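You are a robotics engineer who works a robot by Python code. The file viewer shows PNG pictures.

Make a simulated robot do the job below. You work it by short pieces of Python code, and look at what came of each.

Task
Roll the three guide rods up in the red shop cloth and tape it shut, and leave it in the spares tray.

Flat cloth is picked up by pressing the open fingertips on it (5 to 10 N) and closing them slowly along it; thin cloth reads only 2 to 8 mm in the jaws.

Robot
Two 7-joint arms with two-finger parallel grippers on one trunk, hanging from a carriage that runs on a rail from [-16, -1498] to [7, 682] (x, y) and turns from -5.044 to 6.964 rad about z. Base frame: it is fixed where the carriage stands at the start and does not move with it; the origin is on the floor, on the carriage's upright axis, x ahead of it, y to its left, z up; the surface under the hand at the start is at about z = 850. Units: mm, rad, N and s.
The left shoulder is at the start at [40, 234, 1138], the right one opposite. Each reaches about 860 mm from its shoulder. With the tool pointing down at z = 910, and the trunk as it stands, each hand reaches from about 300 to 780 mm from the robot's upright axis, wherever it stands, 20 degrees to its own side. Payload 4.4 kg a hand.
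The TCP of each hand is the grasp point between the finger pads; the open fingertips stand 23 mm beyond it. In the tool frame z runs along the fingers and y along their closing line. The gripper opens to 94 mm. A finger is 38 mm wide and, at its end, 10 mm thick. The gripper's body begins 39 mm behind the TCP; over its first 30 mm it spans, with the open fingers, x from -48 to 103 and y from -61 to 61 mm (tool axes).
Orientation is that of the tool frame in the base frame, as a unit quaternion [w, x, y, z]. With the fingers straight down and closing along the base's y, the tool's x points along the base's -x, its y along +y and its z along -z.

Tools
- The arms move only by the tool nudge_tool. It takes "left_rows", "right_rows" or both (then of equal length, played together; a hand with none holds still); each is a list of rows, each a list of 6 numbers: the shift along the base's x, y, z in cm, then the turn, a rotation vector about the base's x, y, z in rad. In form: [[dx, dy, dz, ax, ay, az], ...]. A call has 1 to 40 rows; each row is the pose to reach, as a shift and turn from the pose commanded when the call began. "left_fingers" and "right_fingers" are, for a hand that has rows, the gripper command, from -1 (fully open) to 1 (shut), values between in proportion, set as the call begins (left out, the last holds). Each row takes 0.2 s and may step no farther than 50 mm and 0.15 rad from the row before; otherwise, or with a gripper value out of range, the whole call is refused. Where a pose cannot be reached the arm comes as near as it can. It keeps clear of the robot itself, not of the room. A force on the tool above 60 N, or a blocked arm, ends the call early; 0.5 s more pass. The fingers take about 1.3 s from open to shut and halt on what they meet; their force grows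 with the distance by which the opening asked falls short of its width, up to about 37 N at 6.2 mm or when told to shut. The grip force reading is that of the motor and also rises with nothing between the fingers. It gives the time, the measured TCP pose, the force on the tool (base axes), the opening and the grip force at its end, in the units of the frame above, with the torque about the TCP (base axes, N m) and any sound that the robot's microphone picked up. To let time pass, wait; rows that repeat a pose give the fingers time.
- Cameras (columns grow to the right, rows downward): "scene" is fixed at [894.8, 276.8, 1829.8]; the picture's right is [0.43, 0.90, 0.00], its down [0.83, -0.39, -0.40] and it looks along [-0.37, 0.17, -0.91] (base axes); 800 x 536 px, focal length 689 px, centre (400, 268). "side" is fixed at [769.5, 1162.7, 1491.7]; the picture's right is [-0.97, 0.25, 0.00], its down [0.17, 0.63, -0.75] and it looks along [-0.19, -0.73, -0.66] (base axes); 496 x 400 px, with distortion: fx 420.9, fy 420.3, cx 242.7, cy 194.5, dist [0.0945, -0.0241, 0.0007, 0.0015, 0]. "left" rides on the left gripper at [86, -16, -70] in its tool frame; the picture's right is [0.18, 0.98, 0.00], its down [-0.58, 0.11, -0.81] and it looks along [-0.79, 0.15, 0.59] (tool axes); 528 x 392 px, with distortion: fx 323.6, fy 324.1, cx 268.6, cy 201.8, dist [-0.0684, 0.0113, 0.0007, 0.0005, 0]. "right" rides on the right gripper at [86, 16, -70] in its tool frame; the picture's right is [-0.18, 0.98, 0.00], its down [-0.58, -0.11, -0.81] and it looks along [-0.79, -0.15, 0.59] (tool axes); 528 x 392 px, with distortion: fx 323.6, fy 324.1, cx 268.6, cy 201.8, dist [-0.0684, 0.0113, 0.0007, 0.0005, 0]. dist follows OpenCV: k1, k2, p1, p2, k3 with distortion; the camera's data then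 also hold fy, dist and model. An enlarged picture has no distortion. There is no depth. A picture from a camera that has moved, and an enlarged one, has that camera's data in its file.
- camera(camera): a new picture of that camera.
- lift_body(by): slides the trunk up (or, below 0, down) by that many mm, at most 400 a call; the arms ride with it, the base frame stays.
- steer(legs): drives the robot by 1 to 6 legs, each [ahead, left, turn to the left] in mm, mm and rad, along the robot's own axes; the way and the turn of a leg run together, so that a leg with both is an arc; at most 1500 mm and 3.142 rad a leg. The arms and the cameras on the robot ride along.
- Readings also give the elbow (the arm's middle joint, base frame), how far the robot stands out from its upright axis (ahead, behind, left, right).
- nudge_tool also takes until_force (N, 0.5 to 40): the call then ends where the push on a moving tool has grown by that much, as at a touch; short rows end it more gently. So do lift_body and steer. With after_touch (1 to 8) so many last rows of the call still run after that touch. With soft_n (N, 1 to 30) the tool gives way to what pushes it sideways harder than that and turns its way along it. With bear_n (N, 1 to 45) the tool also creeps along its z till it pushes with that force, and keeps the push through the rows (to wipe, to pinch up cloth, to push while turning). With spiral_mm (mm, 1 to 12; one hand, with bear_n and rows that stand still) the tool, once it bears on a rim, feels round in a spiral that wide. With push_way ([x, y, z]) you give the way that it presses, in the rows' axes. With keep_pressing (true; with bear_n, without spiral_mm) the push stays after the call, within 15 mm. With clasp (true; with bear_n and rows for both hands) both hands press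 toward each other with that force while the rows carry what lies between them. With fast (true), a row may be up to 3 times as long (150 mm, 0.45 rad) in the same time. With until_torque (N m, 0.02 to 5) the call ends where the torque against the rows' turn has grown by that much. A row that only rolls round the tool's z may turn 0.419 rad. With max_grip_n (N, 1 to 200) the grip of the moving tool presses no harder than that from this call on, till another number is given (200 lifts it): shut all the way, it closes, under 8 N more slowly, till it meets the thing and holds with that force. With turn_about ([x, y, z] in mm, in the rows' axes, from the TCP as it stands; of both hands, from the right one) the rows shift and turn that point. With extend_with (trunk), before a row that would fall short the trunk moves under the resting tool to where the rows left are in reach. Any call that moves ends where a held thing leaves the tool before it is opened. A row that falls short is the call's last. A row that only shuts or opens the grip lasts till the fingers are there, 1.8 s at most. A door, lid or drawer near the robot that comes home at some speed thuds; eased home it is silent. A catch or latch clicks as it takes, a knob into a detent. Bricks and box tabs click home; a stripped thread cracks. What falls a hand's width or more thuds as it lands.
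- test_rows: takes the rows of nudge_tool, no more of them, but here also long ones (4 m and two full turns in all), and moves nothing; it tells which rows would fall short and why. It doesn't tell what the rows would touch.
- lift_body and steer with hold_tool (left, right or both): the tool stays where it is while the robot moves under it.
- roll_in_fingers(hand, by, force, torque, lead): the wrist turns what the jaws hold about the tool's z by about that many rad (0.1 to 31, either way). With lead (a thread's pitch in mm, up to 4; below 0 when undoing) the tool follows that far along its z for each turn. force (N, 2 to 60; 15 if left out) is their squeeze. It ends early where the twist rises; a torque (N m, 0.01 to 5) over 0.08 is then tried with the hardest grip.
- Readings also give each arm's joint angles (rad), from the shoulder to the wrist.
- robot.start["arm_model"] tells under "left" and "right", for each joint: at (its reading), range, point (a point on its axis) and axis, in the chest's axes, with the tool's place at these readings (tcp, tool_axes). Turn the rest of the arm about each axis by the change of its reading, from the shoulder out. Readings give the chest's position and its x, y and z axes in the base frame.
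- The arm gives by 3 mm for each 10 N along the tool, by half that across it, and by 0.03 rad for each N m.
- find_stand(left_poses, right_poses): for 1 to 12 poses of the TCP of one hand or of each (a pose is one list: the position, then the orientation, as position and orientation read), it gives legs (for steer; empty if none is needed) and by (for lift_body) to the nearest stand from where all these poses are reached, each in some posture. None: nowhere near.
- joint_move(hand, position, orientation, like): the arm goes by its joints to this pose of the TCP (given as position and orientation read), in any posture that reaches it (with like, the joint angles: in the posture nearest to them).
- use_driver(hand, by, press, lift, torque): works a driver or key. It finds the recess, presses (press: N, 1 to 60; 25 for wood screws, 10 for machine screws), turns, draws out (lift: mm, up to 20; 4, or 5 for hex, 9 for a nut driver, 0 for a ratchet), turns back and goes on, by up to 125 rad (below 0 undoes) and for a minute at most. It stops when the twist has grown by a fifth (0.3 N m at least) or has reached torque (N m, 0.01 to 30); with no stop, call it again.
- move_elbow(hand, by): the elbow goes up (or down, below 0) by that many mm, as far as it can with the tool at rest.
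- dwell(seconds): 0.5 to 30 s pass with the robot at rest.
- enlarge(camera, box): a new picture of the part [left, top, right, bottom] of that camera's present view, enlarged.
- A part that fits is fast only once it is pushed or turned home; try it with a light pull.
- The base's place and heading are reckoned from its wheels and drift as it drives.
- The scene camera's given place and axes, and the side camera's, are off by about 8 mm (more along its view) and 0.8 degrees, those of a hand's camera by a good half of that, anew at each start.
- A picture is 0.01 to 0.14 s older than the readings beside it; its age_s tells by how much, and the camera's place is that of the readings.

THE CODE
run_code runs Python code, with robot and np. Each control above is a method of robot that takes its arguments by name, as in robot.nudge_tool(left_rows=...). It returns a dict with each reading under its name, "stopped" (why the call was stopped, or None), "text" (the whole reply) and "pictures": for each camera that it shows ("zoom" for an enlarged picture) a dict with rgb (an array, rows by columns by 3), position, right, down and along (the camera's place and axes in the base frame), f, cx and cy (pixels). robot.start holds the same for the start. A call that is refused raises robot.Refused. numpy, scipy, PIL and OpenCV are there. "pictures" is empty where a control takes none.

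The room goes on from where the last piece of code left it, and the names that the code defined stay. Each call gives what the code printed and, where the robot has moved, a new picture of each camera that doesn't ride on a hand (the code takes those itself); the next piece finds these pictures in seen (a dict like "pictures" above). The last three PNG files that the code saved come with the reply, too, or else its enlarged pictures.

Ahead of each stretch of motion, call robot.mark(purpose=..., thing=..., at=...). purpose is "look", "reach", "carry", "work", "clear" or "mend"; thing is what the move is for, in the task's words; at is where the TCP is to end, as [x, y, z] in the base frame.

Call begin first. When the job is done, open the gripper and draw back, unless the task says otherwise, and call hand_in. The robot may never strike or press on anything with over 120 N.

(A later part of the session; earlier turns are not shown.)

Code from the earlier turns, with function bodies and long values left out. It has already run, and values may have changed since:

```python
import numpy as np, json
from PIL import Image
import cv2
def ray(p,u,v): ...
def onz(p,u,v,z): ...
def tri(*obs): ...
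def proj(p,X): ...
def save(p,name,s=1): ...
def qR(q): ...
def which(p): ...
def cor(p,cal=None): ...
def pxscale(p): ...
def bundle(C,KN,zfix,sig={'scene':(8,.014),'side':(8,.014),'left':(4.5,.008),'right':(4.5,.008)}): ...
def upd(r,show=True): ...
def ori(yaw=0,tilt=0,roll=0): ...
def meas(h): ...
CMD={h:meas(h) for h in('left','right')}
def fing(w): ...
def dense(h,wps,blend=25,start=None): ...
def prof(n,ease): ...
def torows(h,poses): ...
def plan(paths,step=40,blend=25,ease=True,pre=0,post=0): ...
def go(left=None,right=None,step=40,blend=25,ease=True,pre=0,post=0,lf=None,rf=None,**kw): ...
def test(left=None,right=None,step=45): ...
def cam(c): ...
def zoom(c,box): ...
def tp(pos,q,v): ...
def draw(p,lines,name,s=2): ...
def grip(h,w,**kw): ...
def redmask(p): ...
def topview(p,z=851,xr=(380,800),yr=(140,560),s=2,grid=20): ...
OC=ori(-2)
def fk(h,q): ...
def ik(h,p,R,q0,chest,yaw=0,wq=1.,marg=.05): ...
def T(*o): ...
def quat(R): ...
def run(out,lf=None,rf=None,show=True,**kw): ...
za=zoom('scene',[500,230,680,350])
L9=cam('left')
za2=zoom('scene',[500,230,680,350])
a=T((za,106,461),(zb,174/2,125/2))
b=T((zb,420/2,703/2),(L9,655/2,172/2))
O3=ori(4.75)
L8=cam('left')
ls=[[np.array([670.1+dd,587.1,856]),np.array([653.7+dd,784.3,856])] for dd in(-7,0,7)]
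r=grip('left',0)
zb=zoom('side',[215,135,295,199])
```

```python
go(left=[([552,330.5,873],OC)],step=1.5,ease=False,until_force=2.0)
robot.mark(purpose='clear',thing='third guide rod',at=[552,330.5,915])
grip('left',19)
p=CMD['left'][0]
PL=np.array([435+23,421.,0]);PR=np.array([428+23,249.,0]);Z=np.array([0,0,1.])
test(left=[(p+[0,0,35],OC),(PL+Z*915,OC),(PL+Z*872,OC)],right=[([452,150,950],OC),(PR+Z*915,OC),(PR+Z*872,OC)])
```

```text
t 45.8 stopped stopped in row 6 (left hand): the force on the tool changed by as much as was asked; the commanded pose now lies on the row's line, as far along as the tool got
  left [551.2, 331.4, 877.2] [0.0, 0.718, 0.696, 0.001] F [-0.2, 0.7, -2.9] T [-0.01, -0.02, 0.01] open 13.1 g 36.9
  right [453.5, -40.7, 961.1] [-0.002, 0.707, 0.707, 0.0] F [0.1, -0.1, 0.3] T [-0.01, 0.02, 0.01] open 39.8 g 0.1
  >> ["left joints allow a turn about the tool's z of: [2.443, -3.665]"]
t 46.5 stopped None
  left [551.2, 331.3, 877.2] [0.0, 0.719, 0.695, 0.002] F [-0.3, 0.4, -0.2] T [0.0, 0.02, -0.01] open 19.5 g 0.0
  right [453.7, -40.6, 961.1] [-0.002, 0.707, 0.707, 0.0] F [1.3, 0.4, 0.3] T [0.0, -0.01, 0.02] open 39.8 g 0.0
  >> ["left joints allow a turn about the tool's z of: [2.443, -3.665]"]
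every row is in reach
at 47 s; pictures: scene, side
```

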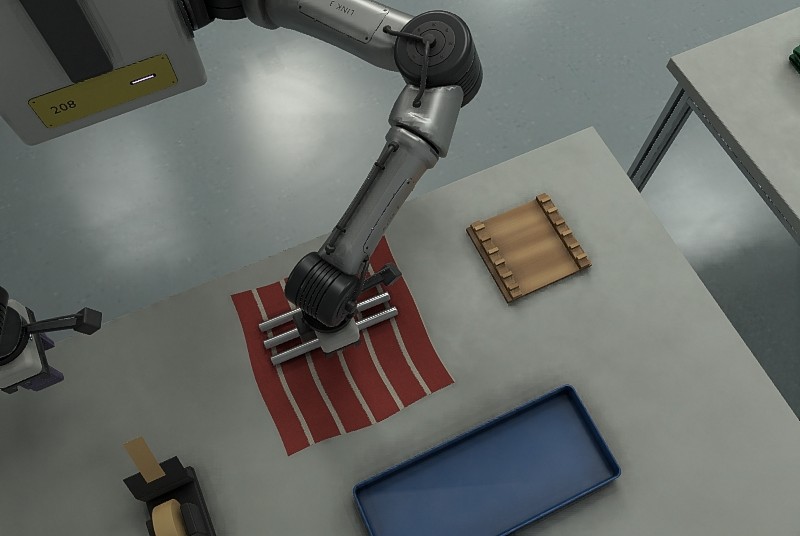

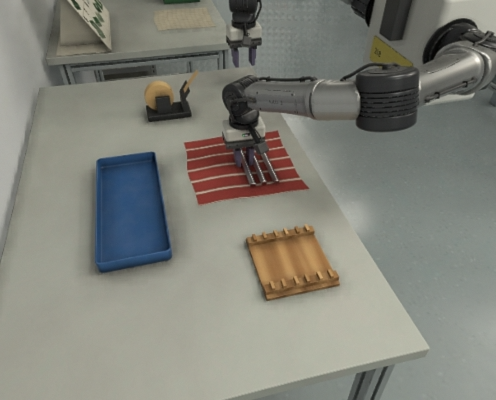

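```python
robot.mark(purpose='reach',thing='near edge of the red shop cloth',at=[458,421,873])
go(left=[(p+[0,0,38],OC),(PL+Z*912,OC)],right=[([452,150,945],OC),(PR+[0,-10,912],OC)],step=45,blend=25,rf=34)
go(left=[(PL+Z*882,OC)],right=[(PR+Z*882,OC)],step=20,lf=34)
La=cam('left');Ra=cam('right');zb=zoom('side',[235,105,345,210])
save(La,'a.png',2);save(Ra,'b.png',2);save(zb,'c.png',2)
```

```text
t 48.8 stopped None
  left [458.1, 421.0, 912.1] [0.001, 0.719, 0.695, 0.001] F [0.1, -0.3, -0.1] T [-0.01, 0.03, -0.04] open 19.5 g 0.0
  right [450.5, 238.8, 914.0] [-0.002, 0.718, 0.696, 0.0] F [0.1, -0.8, 0.1] T [0.0, -0.02, -0.01] open 33.9 g 0.1
  >> ["left joints allow a turn about the tool's z of: [2.443, -3.491]", "right joints allow a turn about the tool's z of: [3.665, -2.967]"]
t 49.7 stopped None
  left [457.7, 420.8, 881.1] [0.0, 0.719, 0.695, 0.002] F [-0.4, 0.3, -0.5] T [0.02, -0.01, -0.01] open 34.1 g 0.0
  right [450.2, 249.7, 883.6] [-0.002, 0.717, 0.697, 0.0] F [-0.1, -0.3, -0.3] T [0.01, 0.02, 0.01] open 33.9 g 0.1
  >> ["left joints allow a turn about the tool's z of: [2.443, -3.491]", "right joints allow a turn about the tool's z of: [3.491, -2.967]"]
at 50 s; pictures: scene, side, a.png, b.png, c.png
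```

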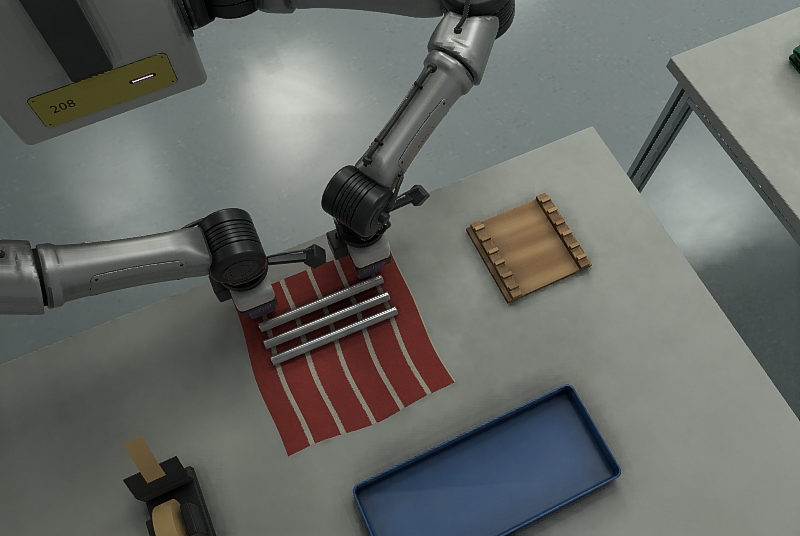

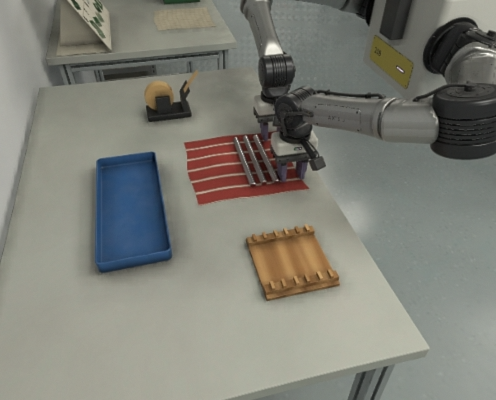

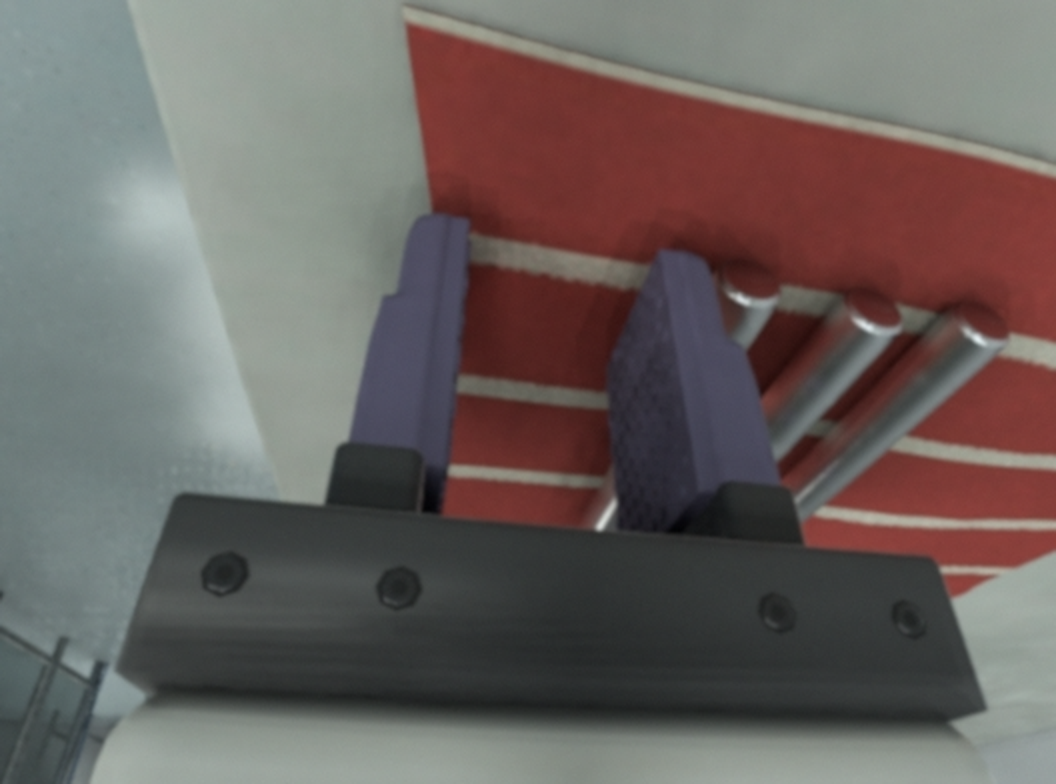

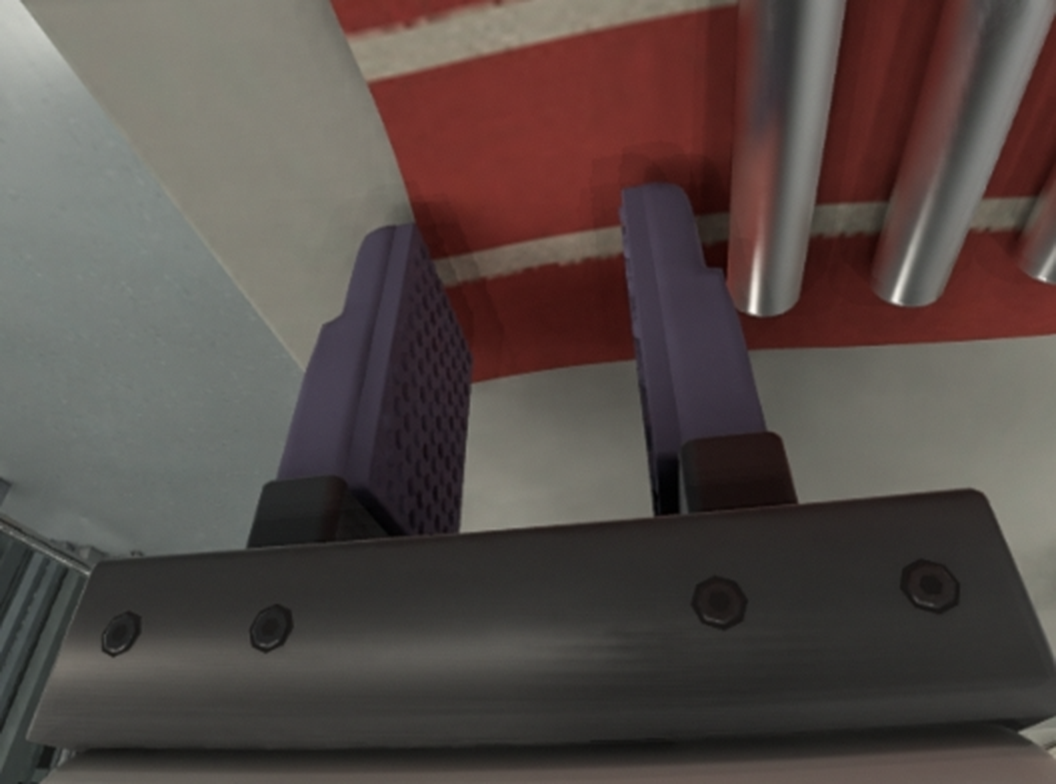

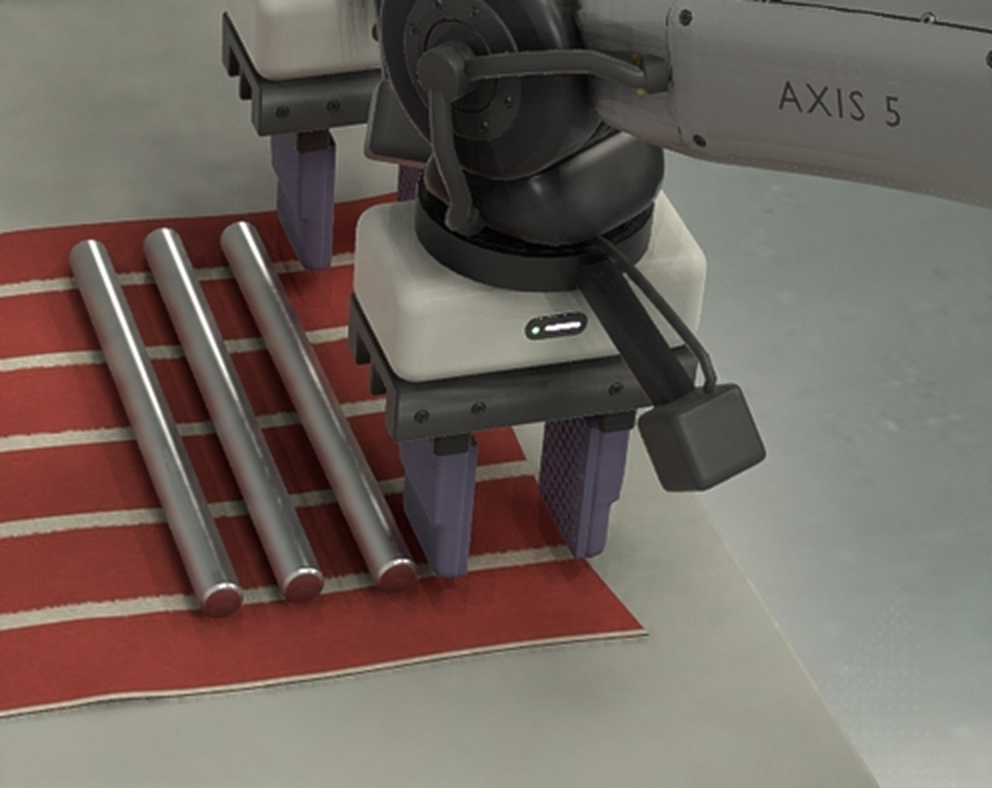

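```python
for p_,pts in((La,[(430,205),(420,130),(405,8)]),(Ra,[(410,205),(395,155),(370,85)])):
    for u,v in pts: print(onz(cor(p_),u/2,v/2,850).round(1))
print('rod1',onz(cor(La),750/2,283/2,857),onz(cor(Ra),763/2,290/2,857))
print('tips',onz(cor(La),470/2,220/2,858),onz(cor(La),657/2,251/2,858),onz(cor(Ra),412/2,224/2,860.6),onz(cor(Ra),623/2,190/2,860.6))
```

```text
[434.3 433.5 850. ]
[432.1 448.8 850. ]
[429.5 468.6 850. ]
[427.9 264.4 850. ]
[429.2 275.  850. ]
[430.1 287.9 850. ]
rod1 [498.58502702 430.08198146 857.        ] [492.56801658 234.88405393 857.        ]
tips [442.11520274 437.36209877 858.        ] [477.29484336 435.72323664 858.        ] [430.98223212 267.55673224 860.6       ] [467.68104726 266.59789498 860.6       ]
at 50 s; pictures: none, as the robot has not moved
```

```python
robot.mark(purpose='work',thing='near edge of the red shop cloth',at=[474,421,873])
PR=PR+[1.5,0,0]
go(left=[(PL+Z*874,OC)],right=[(PR+Z*875,OC)],step=5,ease=False,post=2,bear_n=7)
def shift(h,d,R=None): return [(CMD[h][0]+np.array(d,float),R if R is not None else CMD[h][1])]
for w in(27,20):
    go(left=shift('left',[3.5,0,0]),right=shift('right',[3.5,0,0]),lf=w,rf=w,post=1,bear_n=7)
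La=cam('left');Ra=cam('right');zb=zoom('side',[235,105,345,210])
save(La,'a.png',2);save(Ra,'b.png',2);save(zb,'c.png',2)
```

```text
t 50.8 stopped None
  left [459.2, 420.6, 873.7] [0.0, 0.719, 0.695, 0.0] F [-1.0, -1.2, 8.1] T [-0.04, 0.13, -0.03] open 34.4 g 0.1
  right [451.9, 249.8, 874.8] [-0.002, 0.717, 0.697, 0.0] F [-1.9, 1.0, 8.1] T [-0.07, 0.09, -0.01] open 33.9 g 0.0
  >> ["left joints allow a turn about the tool's z of: [2.443, -3.491]", "right joints allow a turn about the tool's z of: [3.491, -2.967]"]
t 52.0 stopped None
  left [461.8, 422.0, 874.0] [0.001, 0.719, 0.695, -0.001] F [-0.8, -0.9, 6.4] T [0.0, 0.09, 0.02] open 24.4 g 1.0
  right [455.9, 250.3, 873.4] [-0.002, 0.719, 0.695, 0.001] F [0.1, 0.8, 5.5] T [-0.04, 0.05, 0.01] open 27.0 g 0.0
  >> ["left joints allow a turn about the tool's z of: [2.443, -3.491]", "right joints allow a turn about the tool's z of: [3.491, -2.967]"]
t 53.1 stopped None
  left [467.1, 420.9, 873.9] [0.002, 0.719, 0.695, -0.001] F [-0.3, -1.0, 5.8] T [0.03, 0.04, 0.0] open 19.4 g 0.1
  right [460.3, 250.3, 874.5] [-0.002, 0.719, 0.695, 0.001] F [0.1, -0.7, 6.5] T [-0.05, 0.05, -0.03] open 20.4 g 0.1
  >> ["left joints allow a turn about the tool's z of: [2.443, -3.491]", "right joints allow a turn about the tool's z of: [3.491, -2.967]"]
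at 53 s; pictures: scene, side, a.png, b.png, c.png
```

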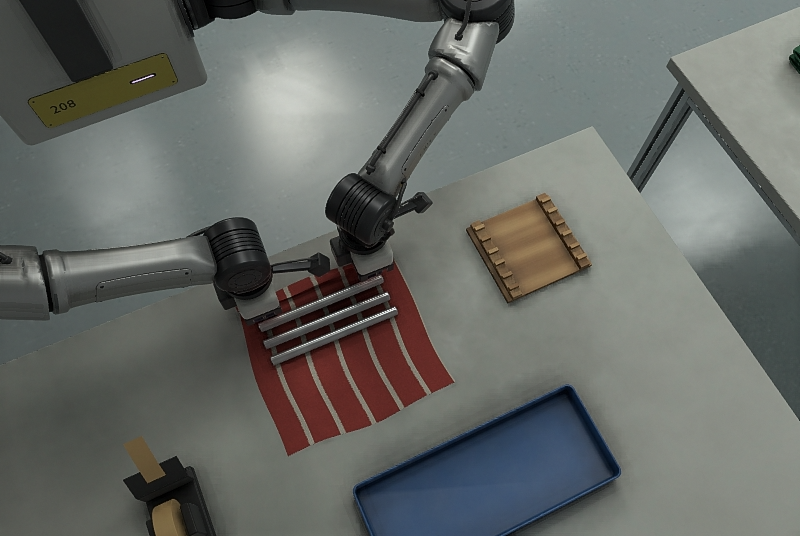

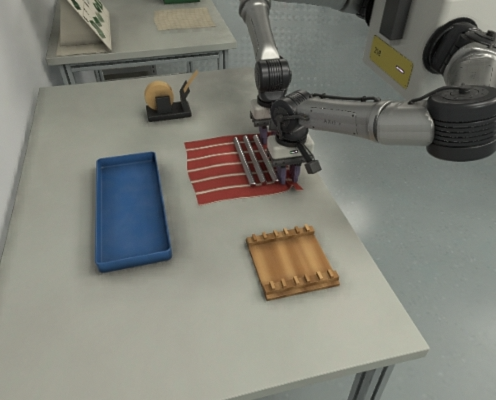

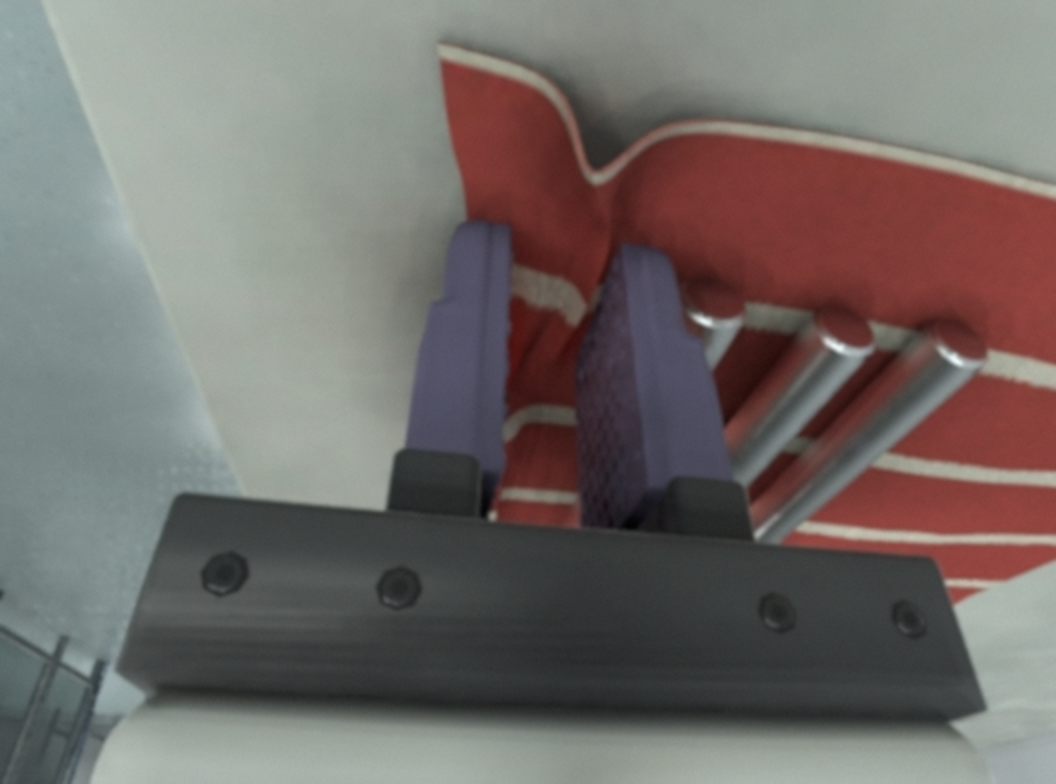

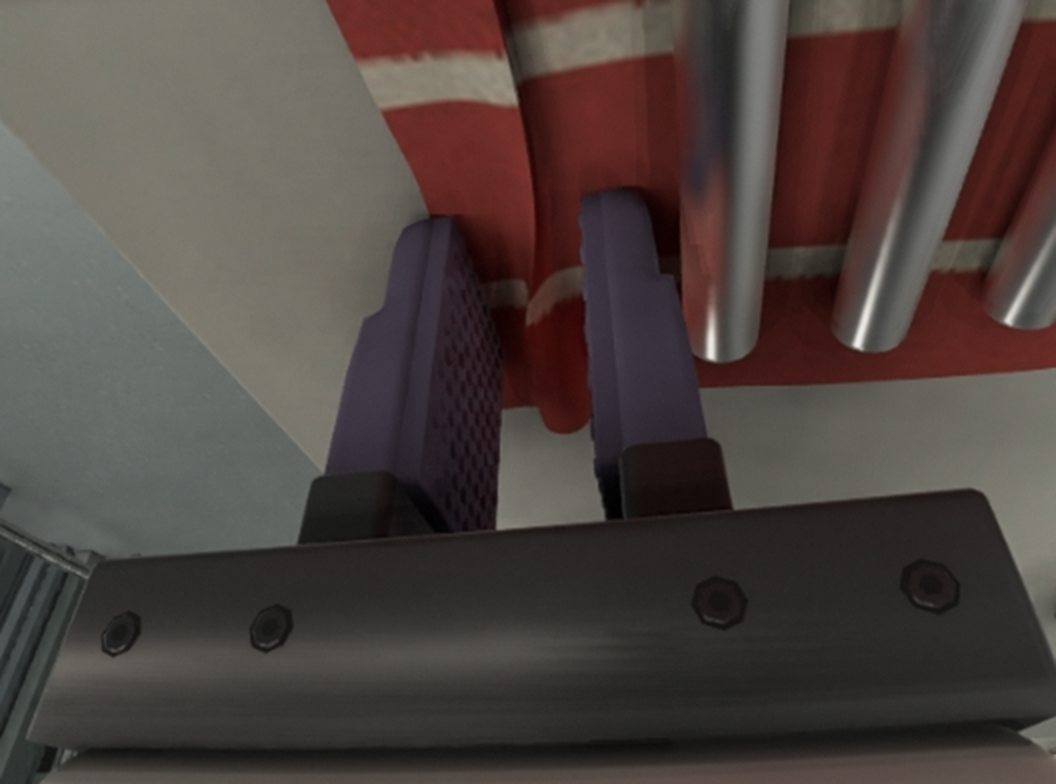

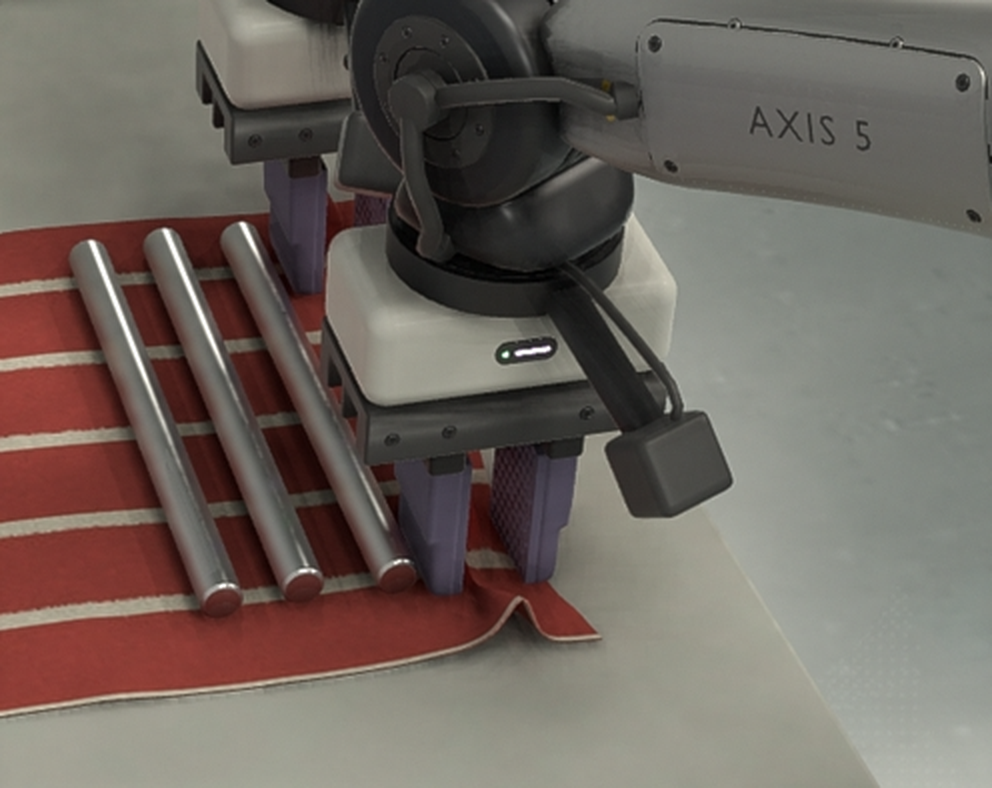

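```python
go(left=shift('left',[3.5,0,0]),right=shift('right',[3.5,0,0]),lf=11,rf=11,post=1,bear_n=6)
go(left=shift('left',[3.5,0,0]),right=shift('right',[3.5,0,0]),lf=0,rf=0,post=2,bear_n=5)
La=cam('left');Ra=cam('right');zb=zoom('side',[235,105,345,210])
save(La,'a.png',2);save(Ra,'b.png',2);save(zb,'c.png',2)
```

```text
t 54.0 stopped None
  left [470.0, 422.4, 874.6] [0.002, 0.719, 0.695, 0.0] F [-0.6, -0.6, 7.6] T [0.07, 0.06, 0.01] open 8.9 g 1.0
  right [462.9, 250.3, 874.6] [-0.001, 0.719, 0.695, 0.002] F [-0.6, 0.1, 6.4] T [-0.04, 0.03, 0.0] open 10.6 g 0.9
  >> ["left joints allow a turn about the tool's z of: [2.443, -3.491]", "right joints allow a turn about the tool's z of: [3.491, -2.967]"]
t 55.4 stopped None
  left [473.2, 420.7, 875.1] [0.002, 0.72, 0.694, 0.001] F [-1.0, -0.4, 6.8] T [0.03, 0.04, -0.02] open 2.1 g 36.5
  right [467.6, 249.3, 874.3] [-0.001, 0.72, 0.694, 0.003] F [0.3, 0.0, 7.0] T [0.11, -0.03, -0.04] open 2.2 g 37.6
  >> ["left joints allow a turn about the tool's z of: [2.443, -3.491]", "right joints allow a turn about the tool's z of: [3.491, -2.967]"]
at 55 s; pictures: scene, side, a.png, b.png, c.png
```

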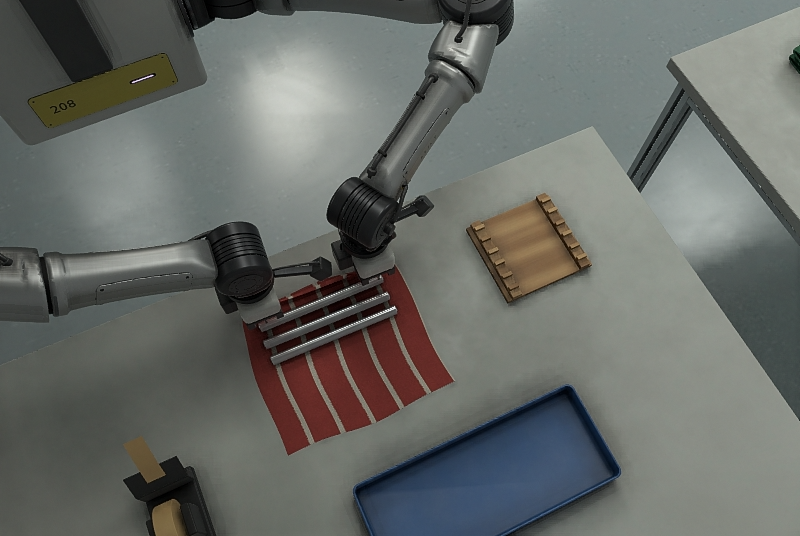

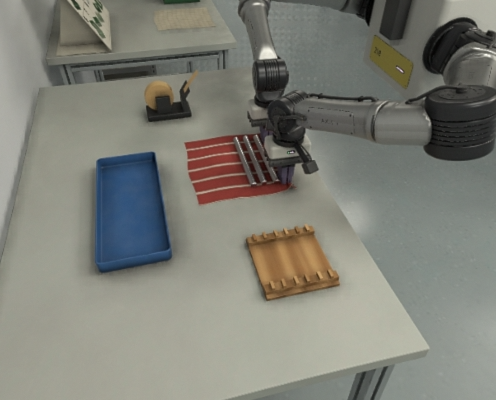

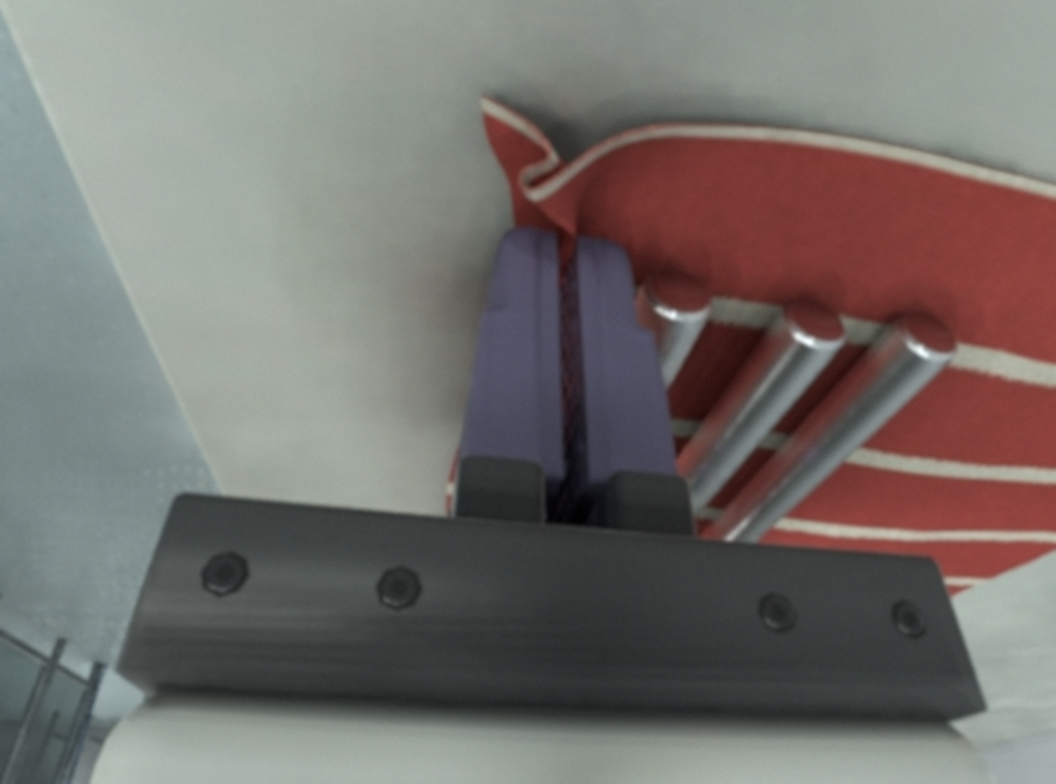

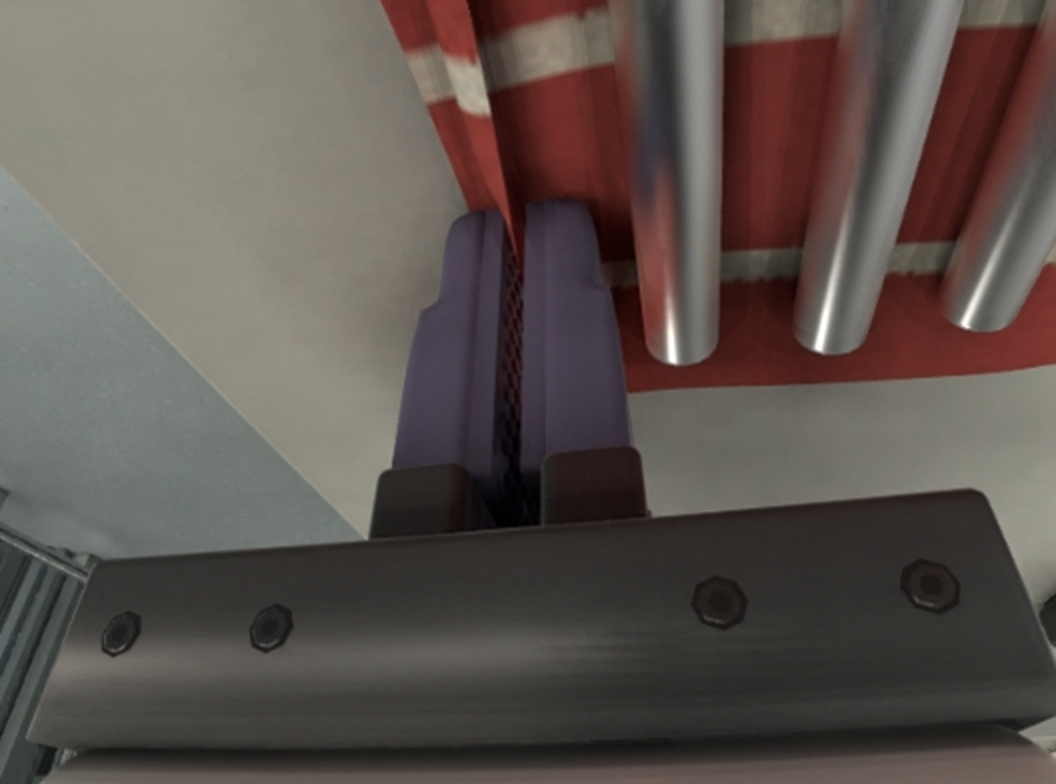

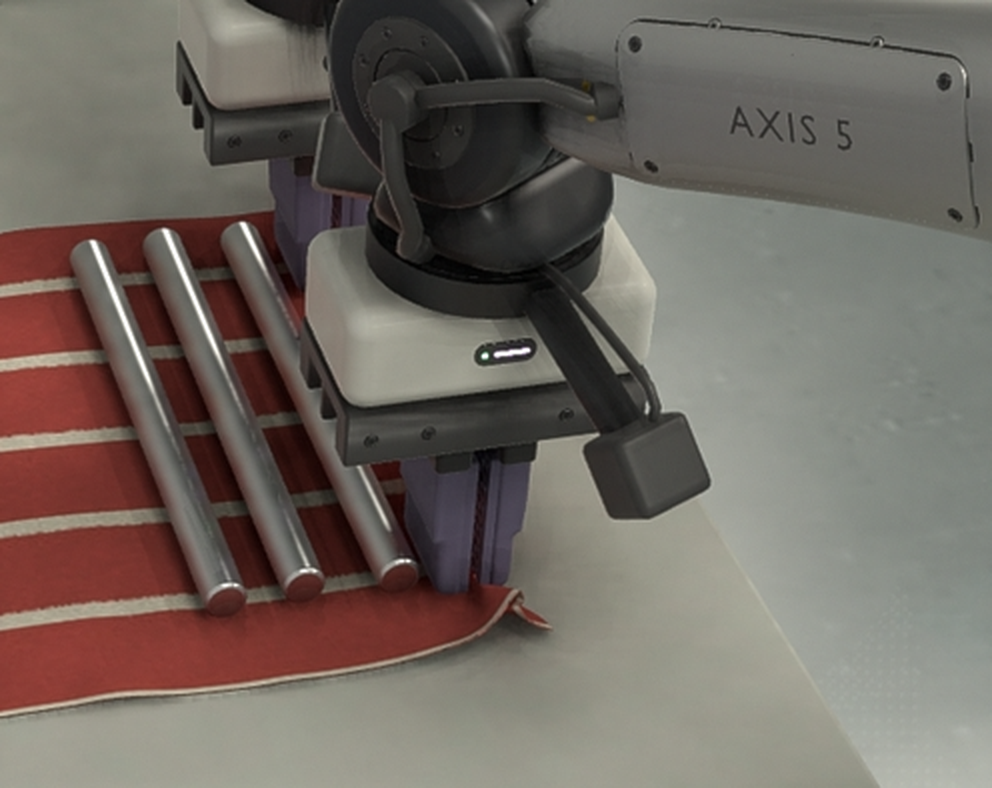

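```python
EX=np.array([np.cos(np.radians(2)),-np.sin(np.radians(2)),0]);EY=np.array([np.sin(np.radians(2)),np.cos(np.radians(2)),0])
B={'left':np.array([473.2,420.8,0]),'right':np.array([467.6,249.3,0])}
def tipw(h,xt,ht,tilt=0,x0=470.5):
    R=ori(-2,tilt);return (B[h]+EX*(xt-x0)+Z*(850.5+ht)-R.apply([0,0,23]),R)
robot.mark(purpose='work',thing='fold the red shop cloth over the rods',at=[541,418,893])
W=[(472.5,10),(479,18),(490,24),(503,28),(520,27),(537,20)]
go(left=[tipw('left',*w) for w in W],right=[tipw('right',*w) for w in W],step=6,blend=6)
def look(box=(215,115,325,205),sbox=(220,220,440,420)):
    global La,Ra,zb,za
    La=cam('left');Ra=cam('right');zb=zoom('side',box);za=zoom('scene',sbox)
    Image.fromarray(np.hstack([np.array(Image.fromarray(La['rgb'].astype('uint8')).resize((792,588),Image.LANCZOS))[:420],np.array(Image.fromarray(Ra['rgb'].astype('uint8')).resize((792,588),Image.LANCZOS))[:420]])).save('a.png')
    save(zb,'b.png',2);save(za,'c.png')
look()
```

```text
t 58.9 stopped None
  left [538.9, 419.2, 891.2] [0.001, 0.72, 0.694, 0.0] F [0.6, -2.9, 1.1] T [-0.04, 0.02, 0.0] open 2.1 g 37.2
  right [531.7, 248.1, 891.0] [0.0, 0.72, 0.694, 0.0] F [-0.5, 2.1, 0.5] T [0.03, -0.01, -0.04] open 1.8 g 37.0
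  >> ["left joints allow a turn about the tool's z of: [2.269, -3.665]", "right joints allow a turn about the tool's z of: [3.665, -2.618]"]
at 59 s; pictures: scene, side, a.png, b.png, c.png
```

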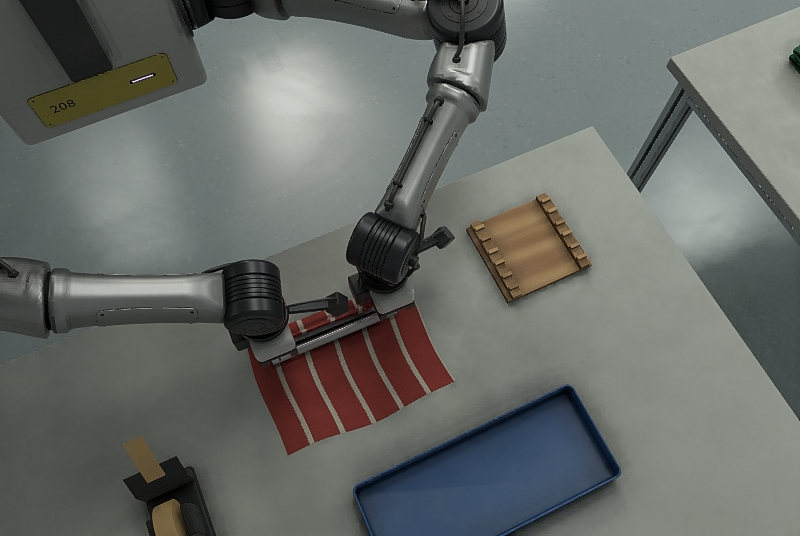

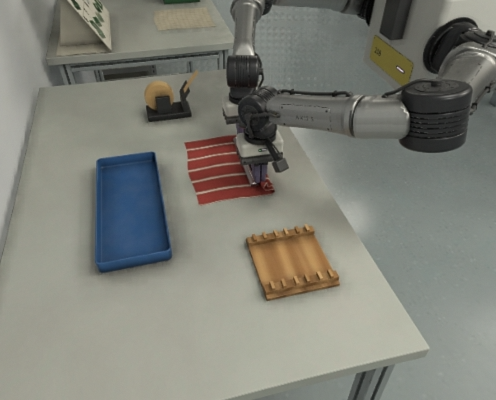

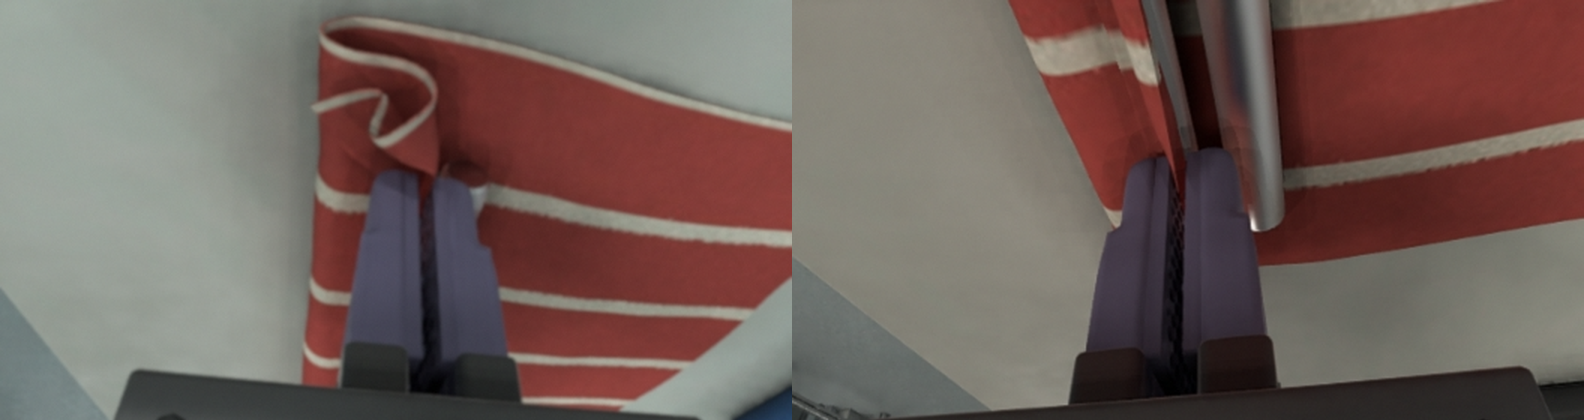

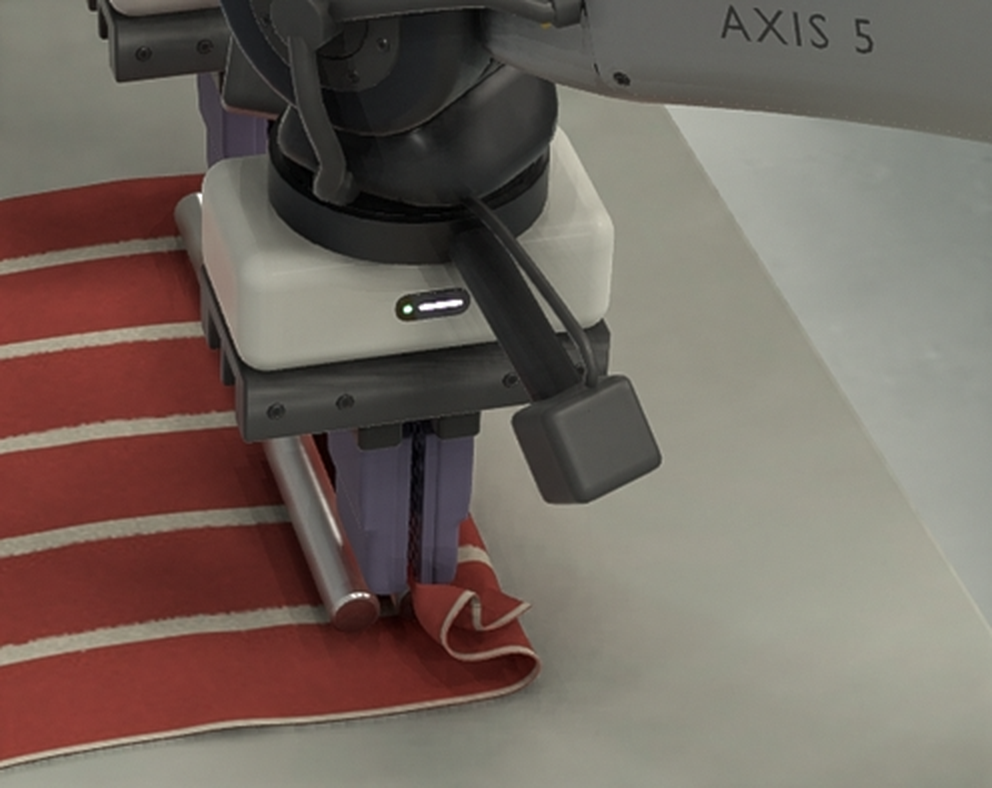

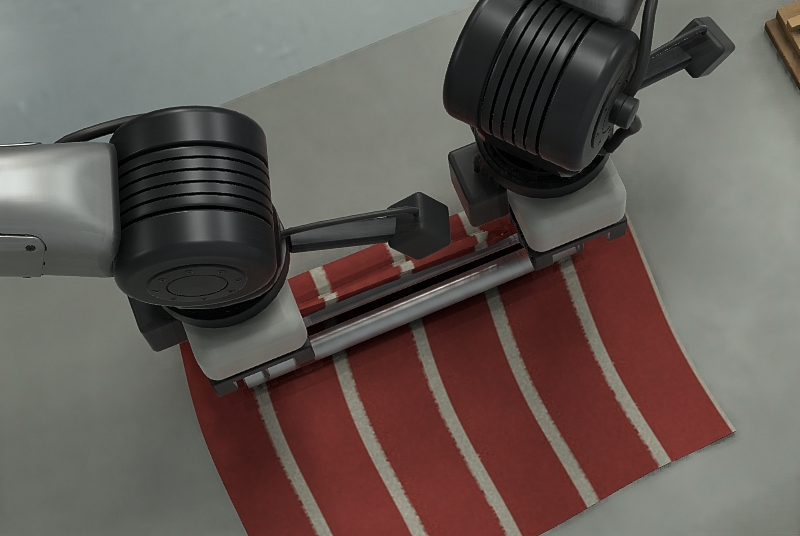

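```python
W=[(544,20.5)]
go(left=[tipw('left',*w) for w in W],right=[tipw('right',*w) for w in W],step=4)
W=[(549,20.5)]
go(left=[tipw('left',*w) for w in W],right=[tipw('right',*w) for w in W],step=5,ease=False,pre=1,post=1,lf=22,rf=22)
look()
```

```text
t 61.0 stopped None
  left [545.9, 419.3, 892.2] [0.001, 0.719, 0.695, 0.0] F [0.3, -1.3, 1.1] T [-0.03, 0.03, 0.03] open 2.1 g 37.1
  right [538.4, 248.7, 890.1] [0.0, 0.72, 0.694, 0.0] F [0.1, 1.0, -0.4] T [0.04, 0.0, -0.02] open 1.8 g 36.9
  >> ["left joints allow a turn about the tool's z of: [2.269, -3.84]", "right joints allow a turn about the tool's z of: [3.665, -2.618]"]
t 62.5 stopped None
  left [551.2, 419.2, 891.6] [0.001, 0.719, 0.695, 0.0] F [1.1, 0.2, 0.6] T [-0.02, -0.02, -0.01] open 22.0 g 0.0
  right [544.3, 246.2, 890.7] [0.0, 0.72, 0.694, 0.0] F [0.3, -0.8, -0.3] T [-0.01, 0.01, 0.0] open 22.0 g 0.1
  >> ["left joints allow a turn about the tool's z of: [2.269, -3.84]", "right joints allow a turn about the tool's z of: [3.665, -2.618]"]
at 63 s; pictures: scene, side, a.png, b.png, c.png
```

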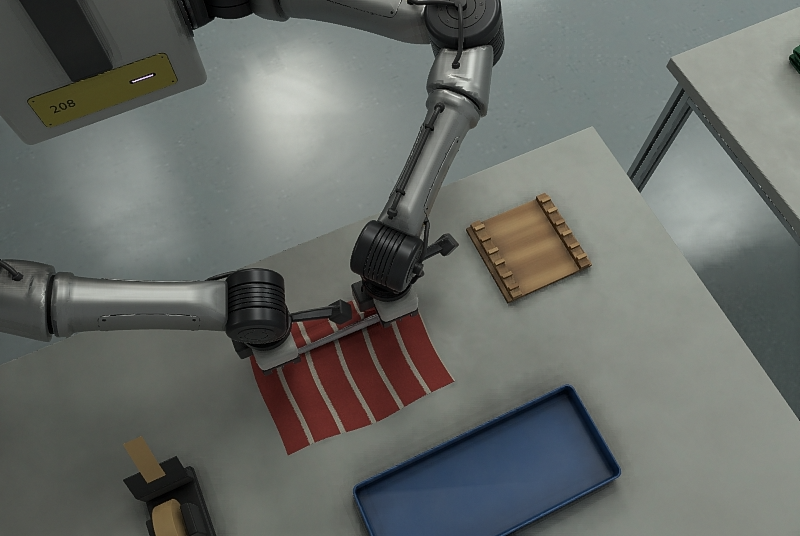

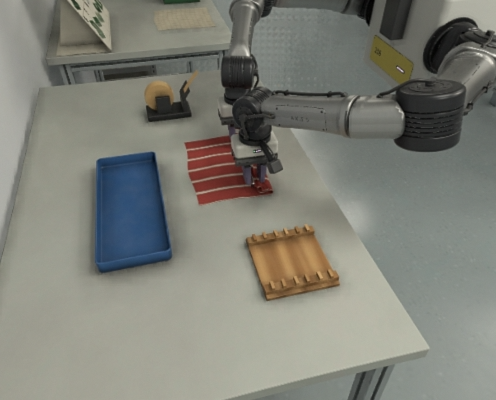

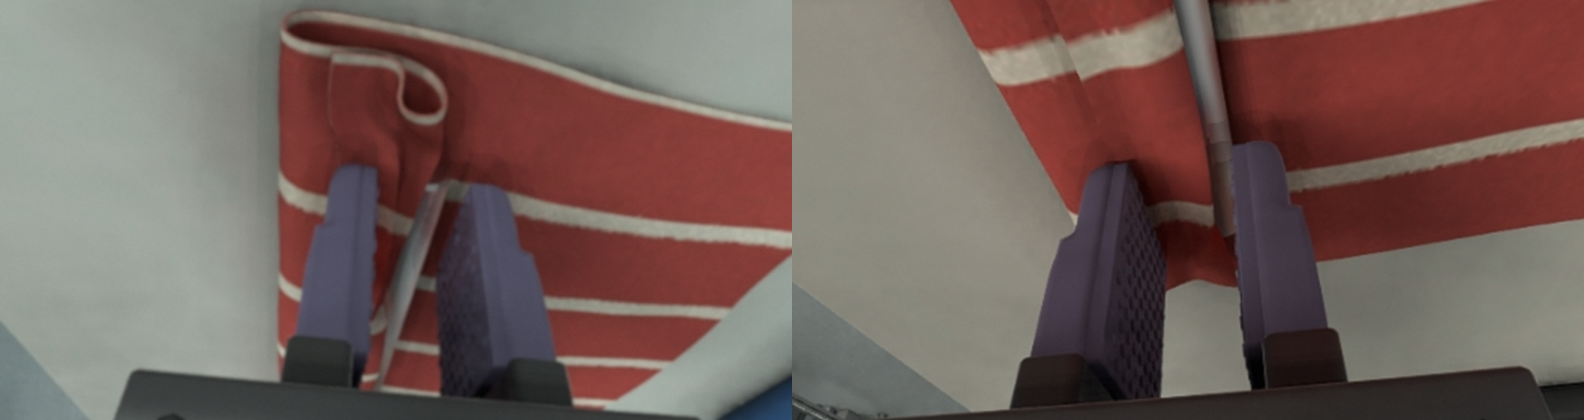

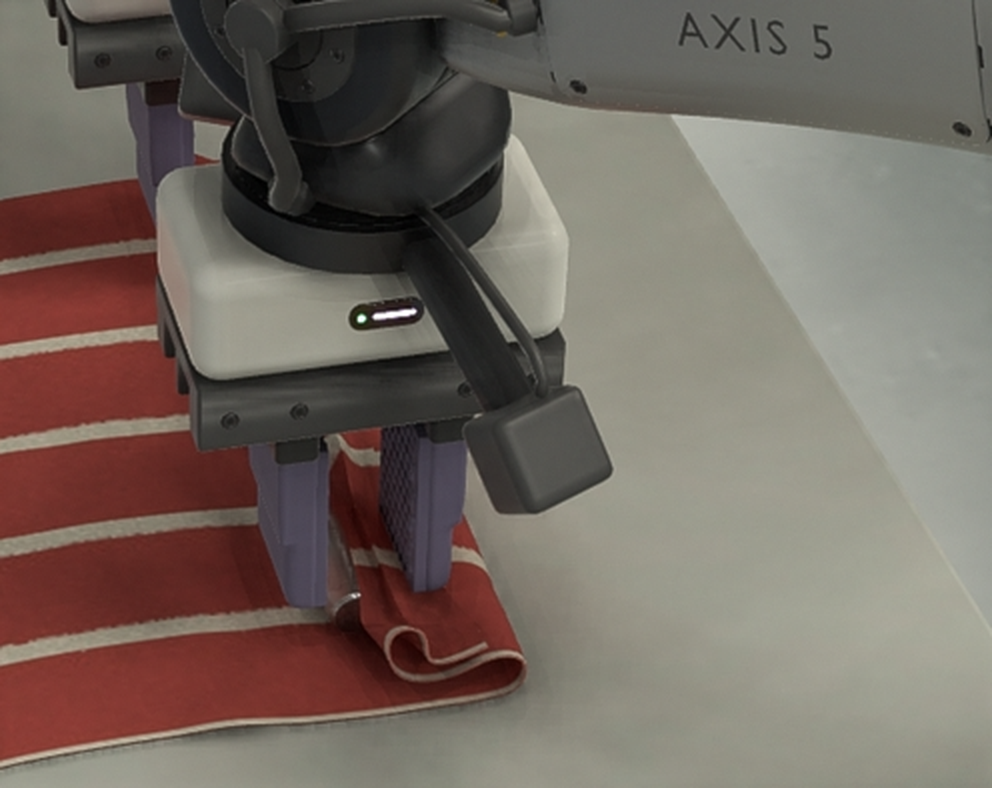

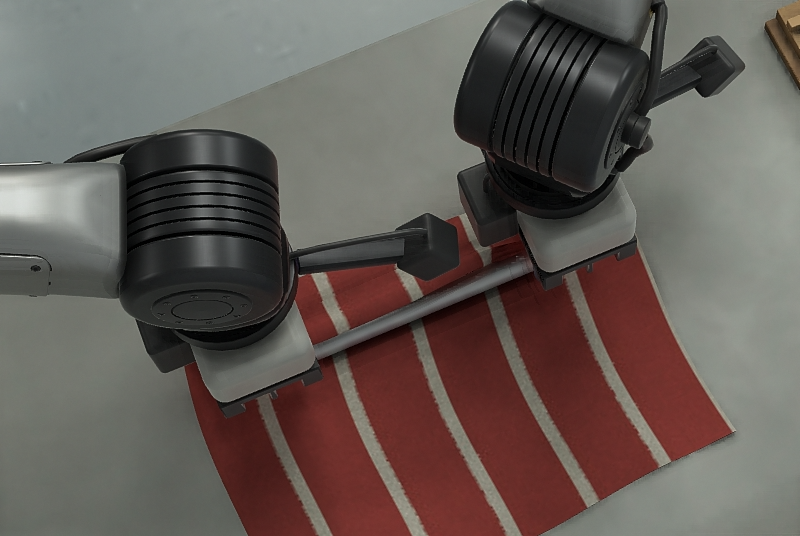

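```python
print('rod3 left end',onz(cor(zb),345/2,610/2,857))
for v in(30,200,300): print('L rear',onz(cor(La),280/1.5,v/1.5,858))
for u,v in((952,0),(1030,130),(1070,210)): print('R rear',onz(cor(Ra),(u-792)/1.5,v/1.5,858))
for u,v in((1210,0),(1228,130)): print('R front rod',onz(cor(Ra),(u-792)/1.5,v/1.5,858))
for u,v in((1175,0),(1205,150)): print('R hem front',onz(cor(Ra),(u-792)/1.5,v/1.5,867))
for u,v in((1050,30),(1080,80)): print('R hem edge',onz(cor(Ra),(u-792)/1.5,v/1.5,867))
Image.fromarray(topview(za,z=860,xr=(460,720),yr=(180,500),s=3)).save('a.png')
```

```text
rod3 left end [554.28385817 428.71858926 857.        ]
L rear [516.49916379 460.9958656  858.        ]
L rear [514.50035599 413.32588507 858.        ]
L rear [512.13403646 365.05108513 858.        ]
R rear [508.36926123 303.62943901 858.        ]
R rear [509.38845143 273.19140252 858.        ]
R rear [507.99600635 247.16967353 858.        ]
R front rod [556.87068787 291.54817668 858.        ]
R front rod [555.21927945 262.28949703 858.        ]
R hem front [551.43585992 296.31673367 867.        ]
R hem front [549.98567517 264.36677423 867.        ]
R hem edge [527.83506377 296.7191835  867.        ]
R hem edge [529.33272163 286.27740035 867.        ]
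at 63 s; pictures: a.png
```

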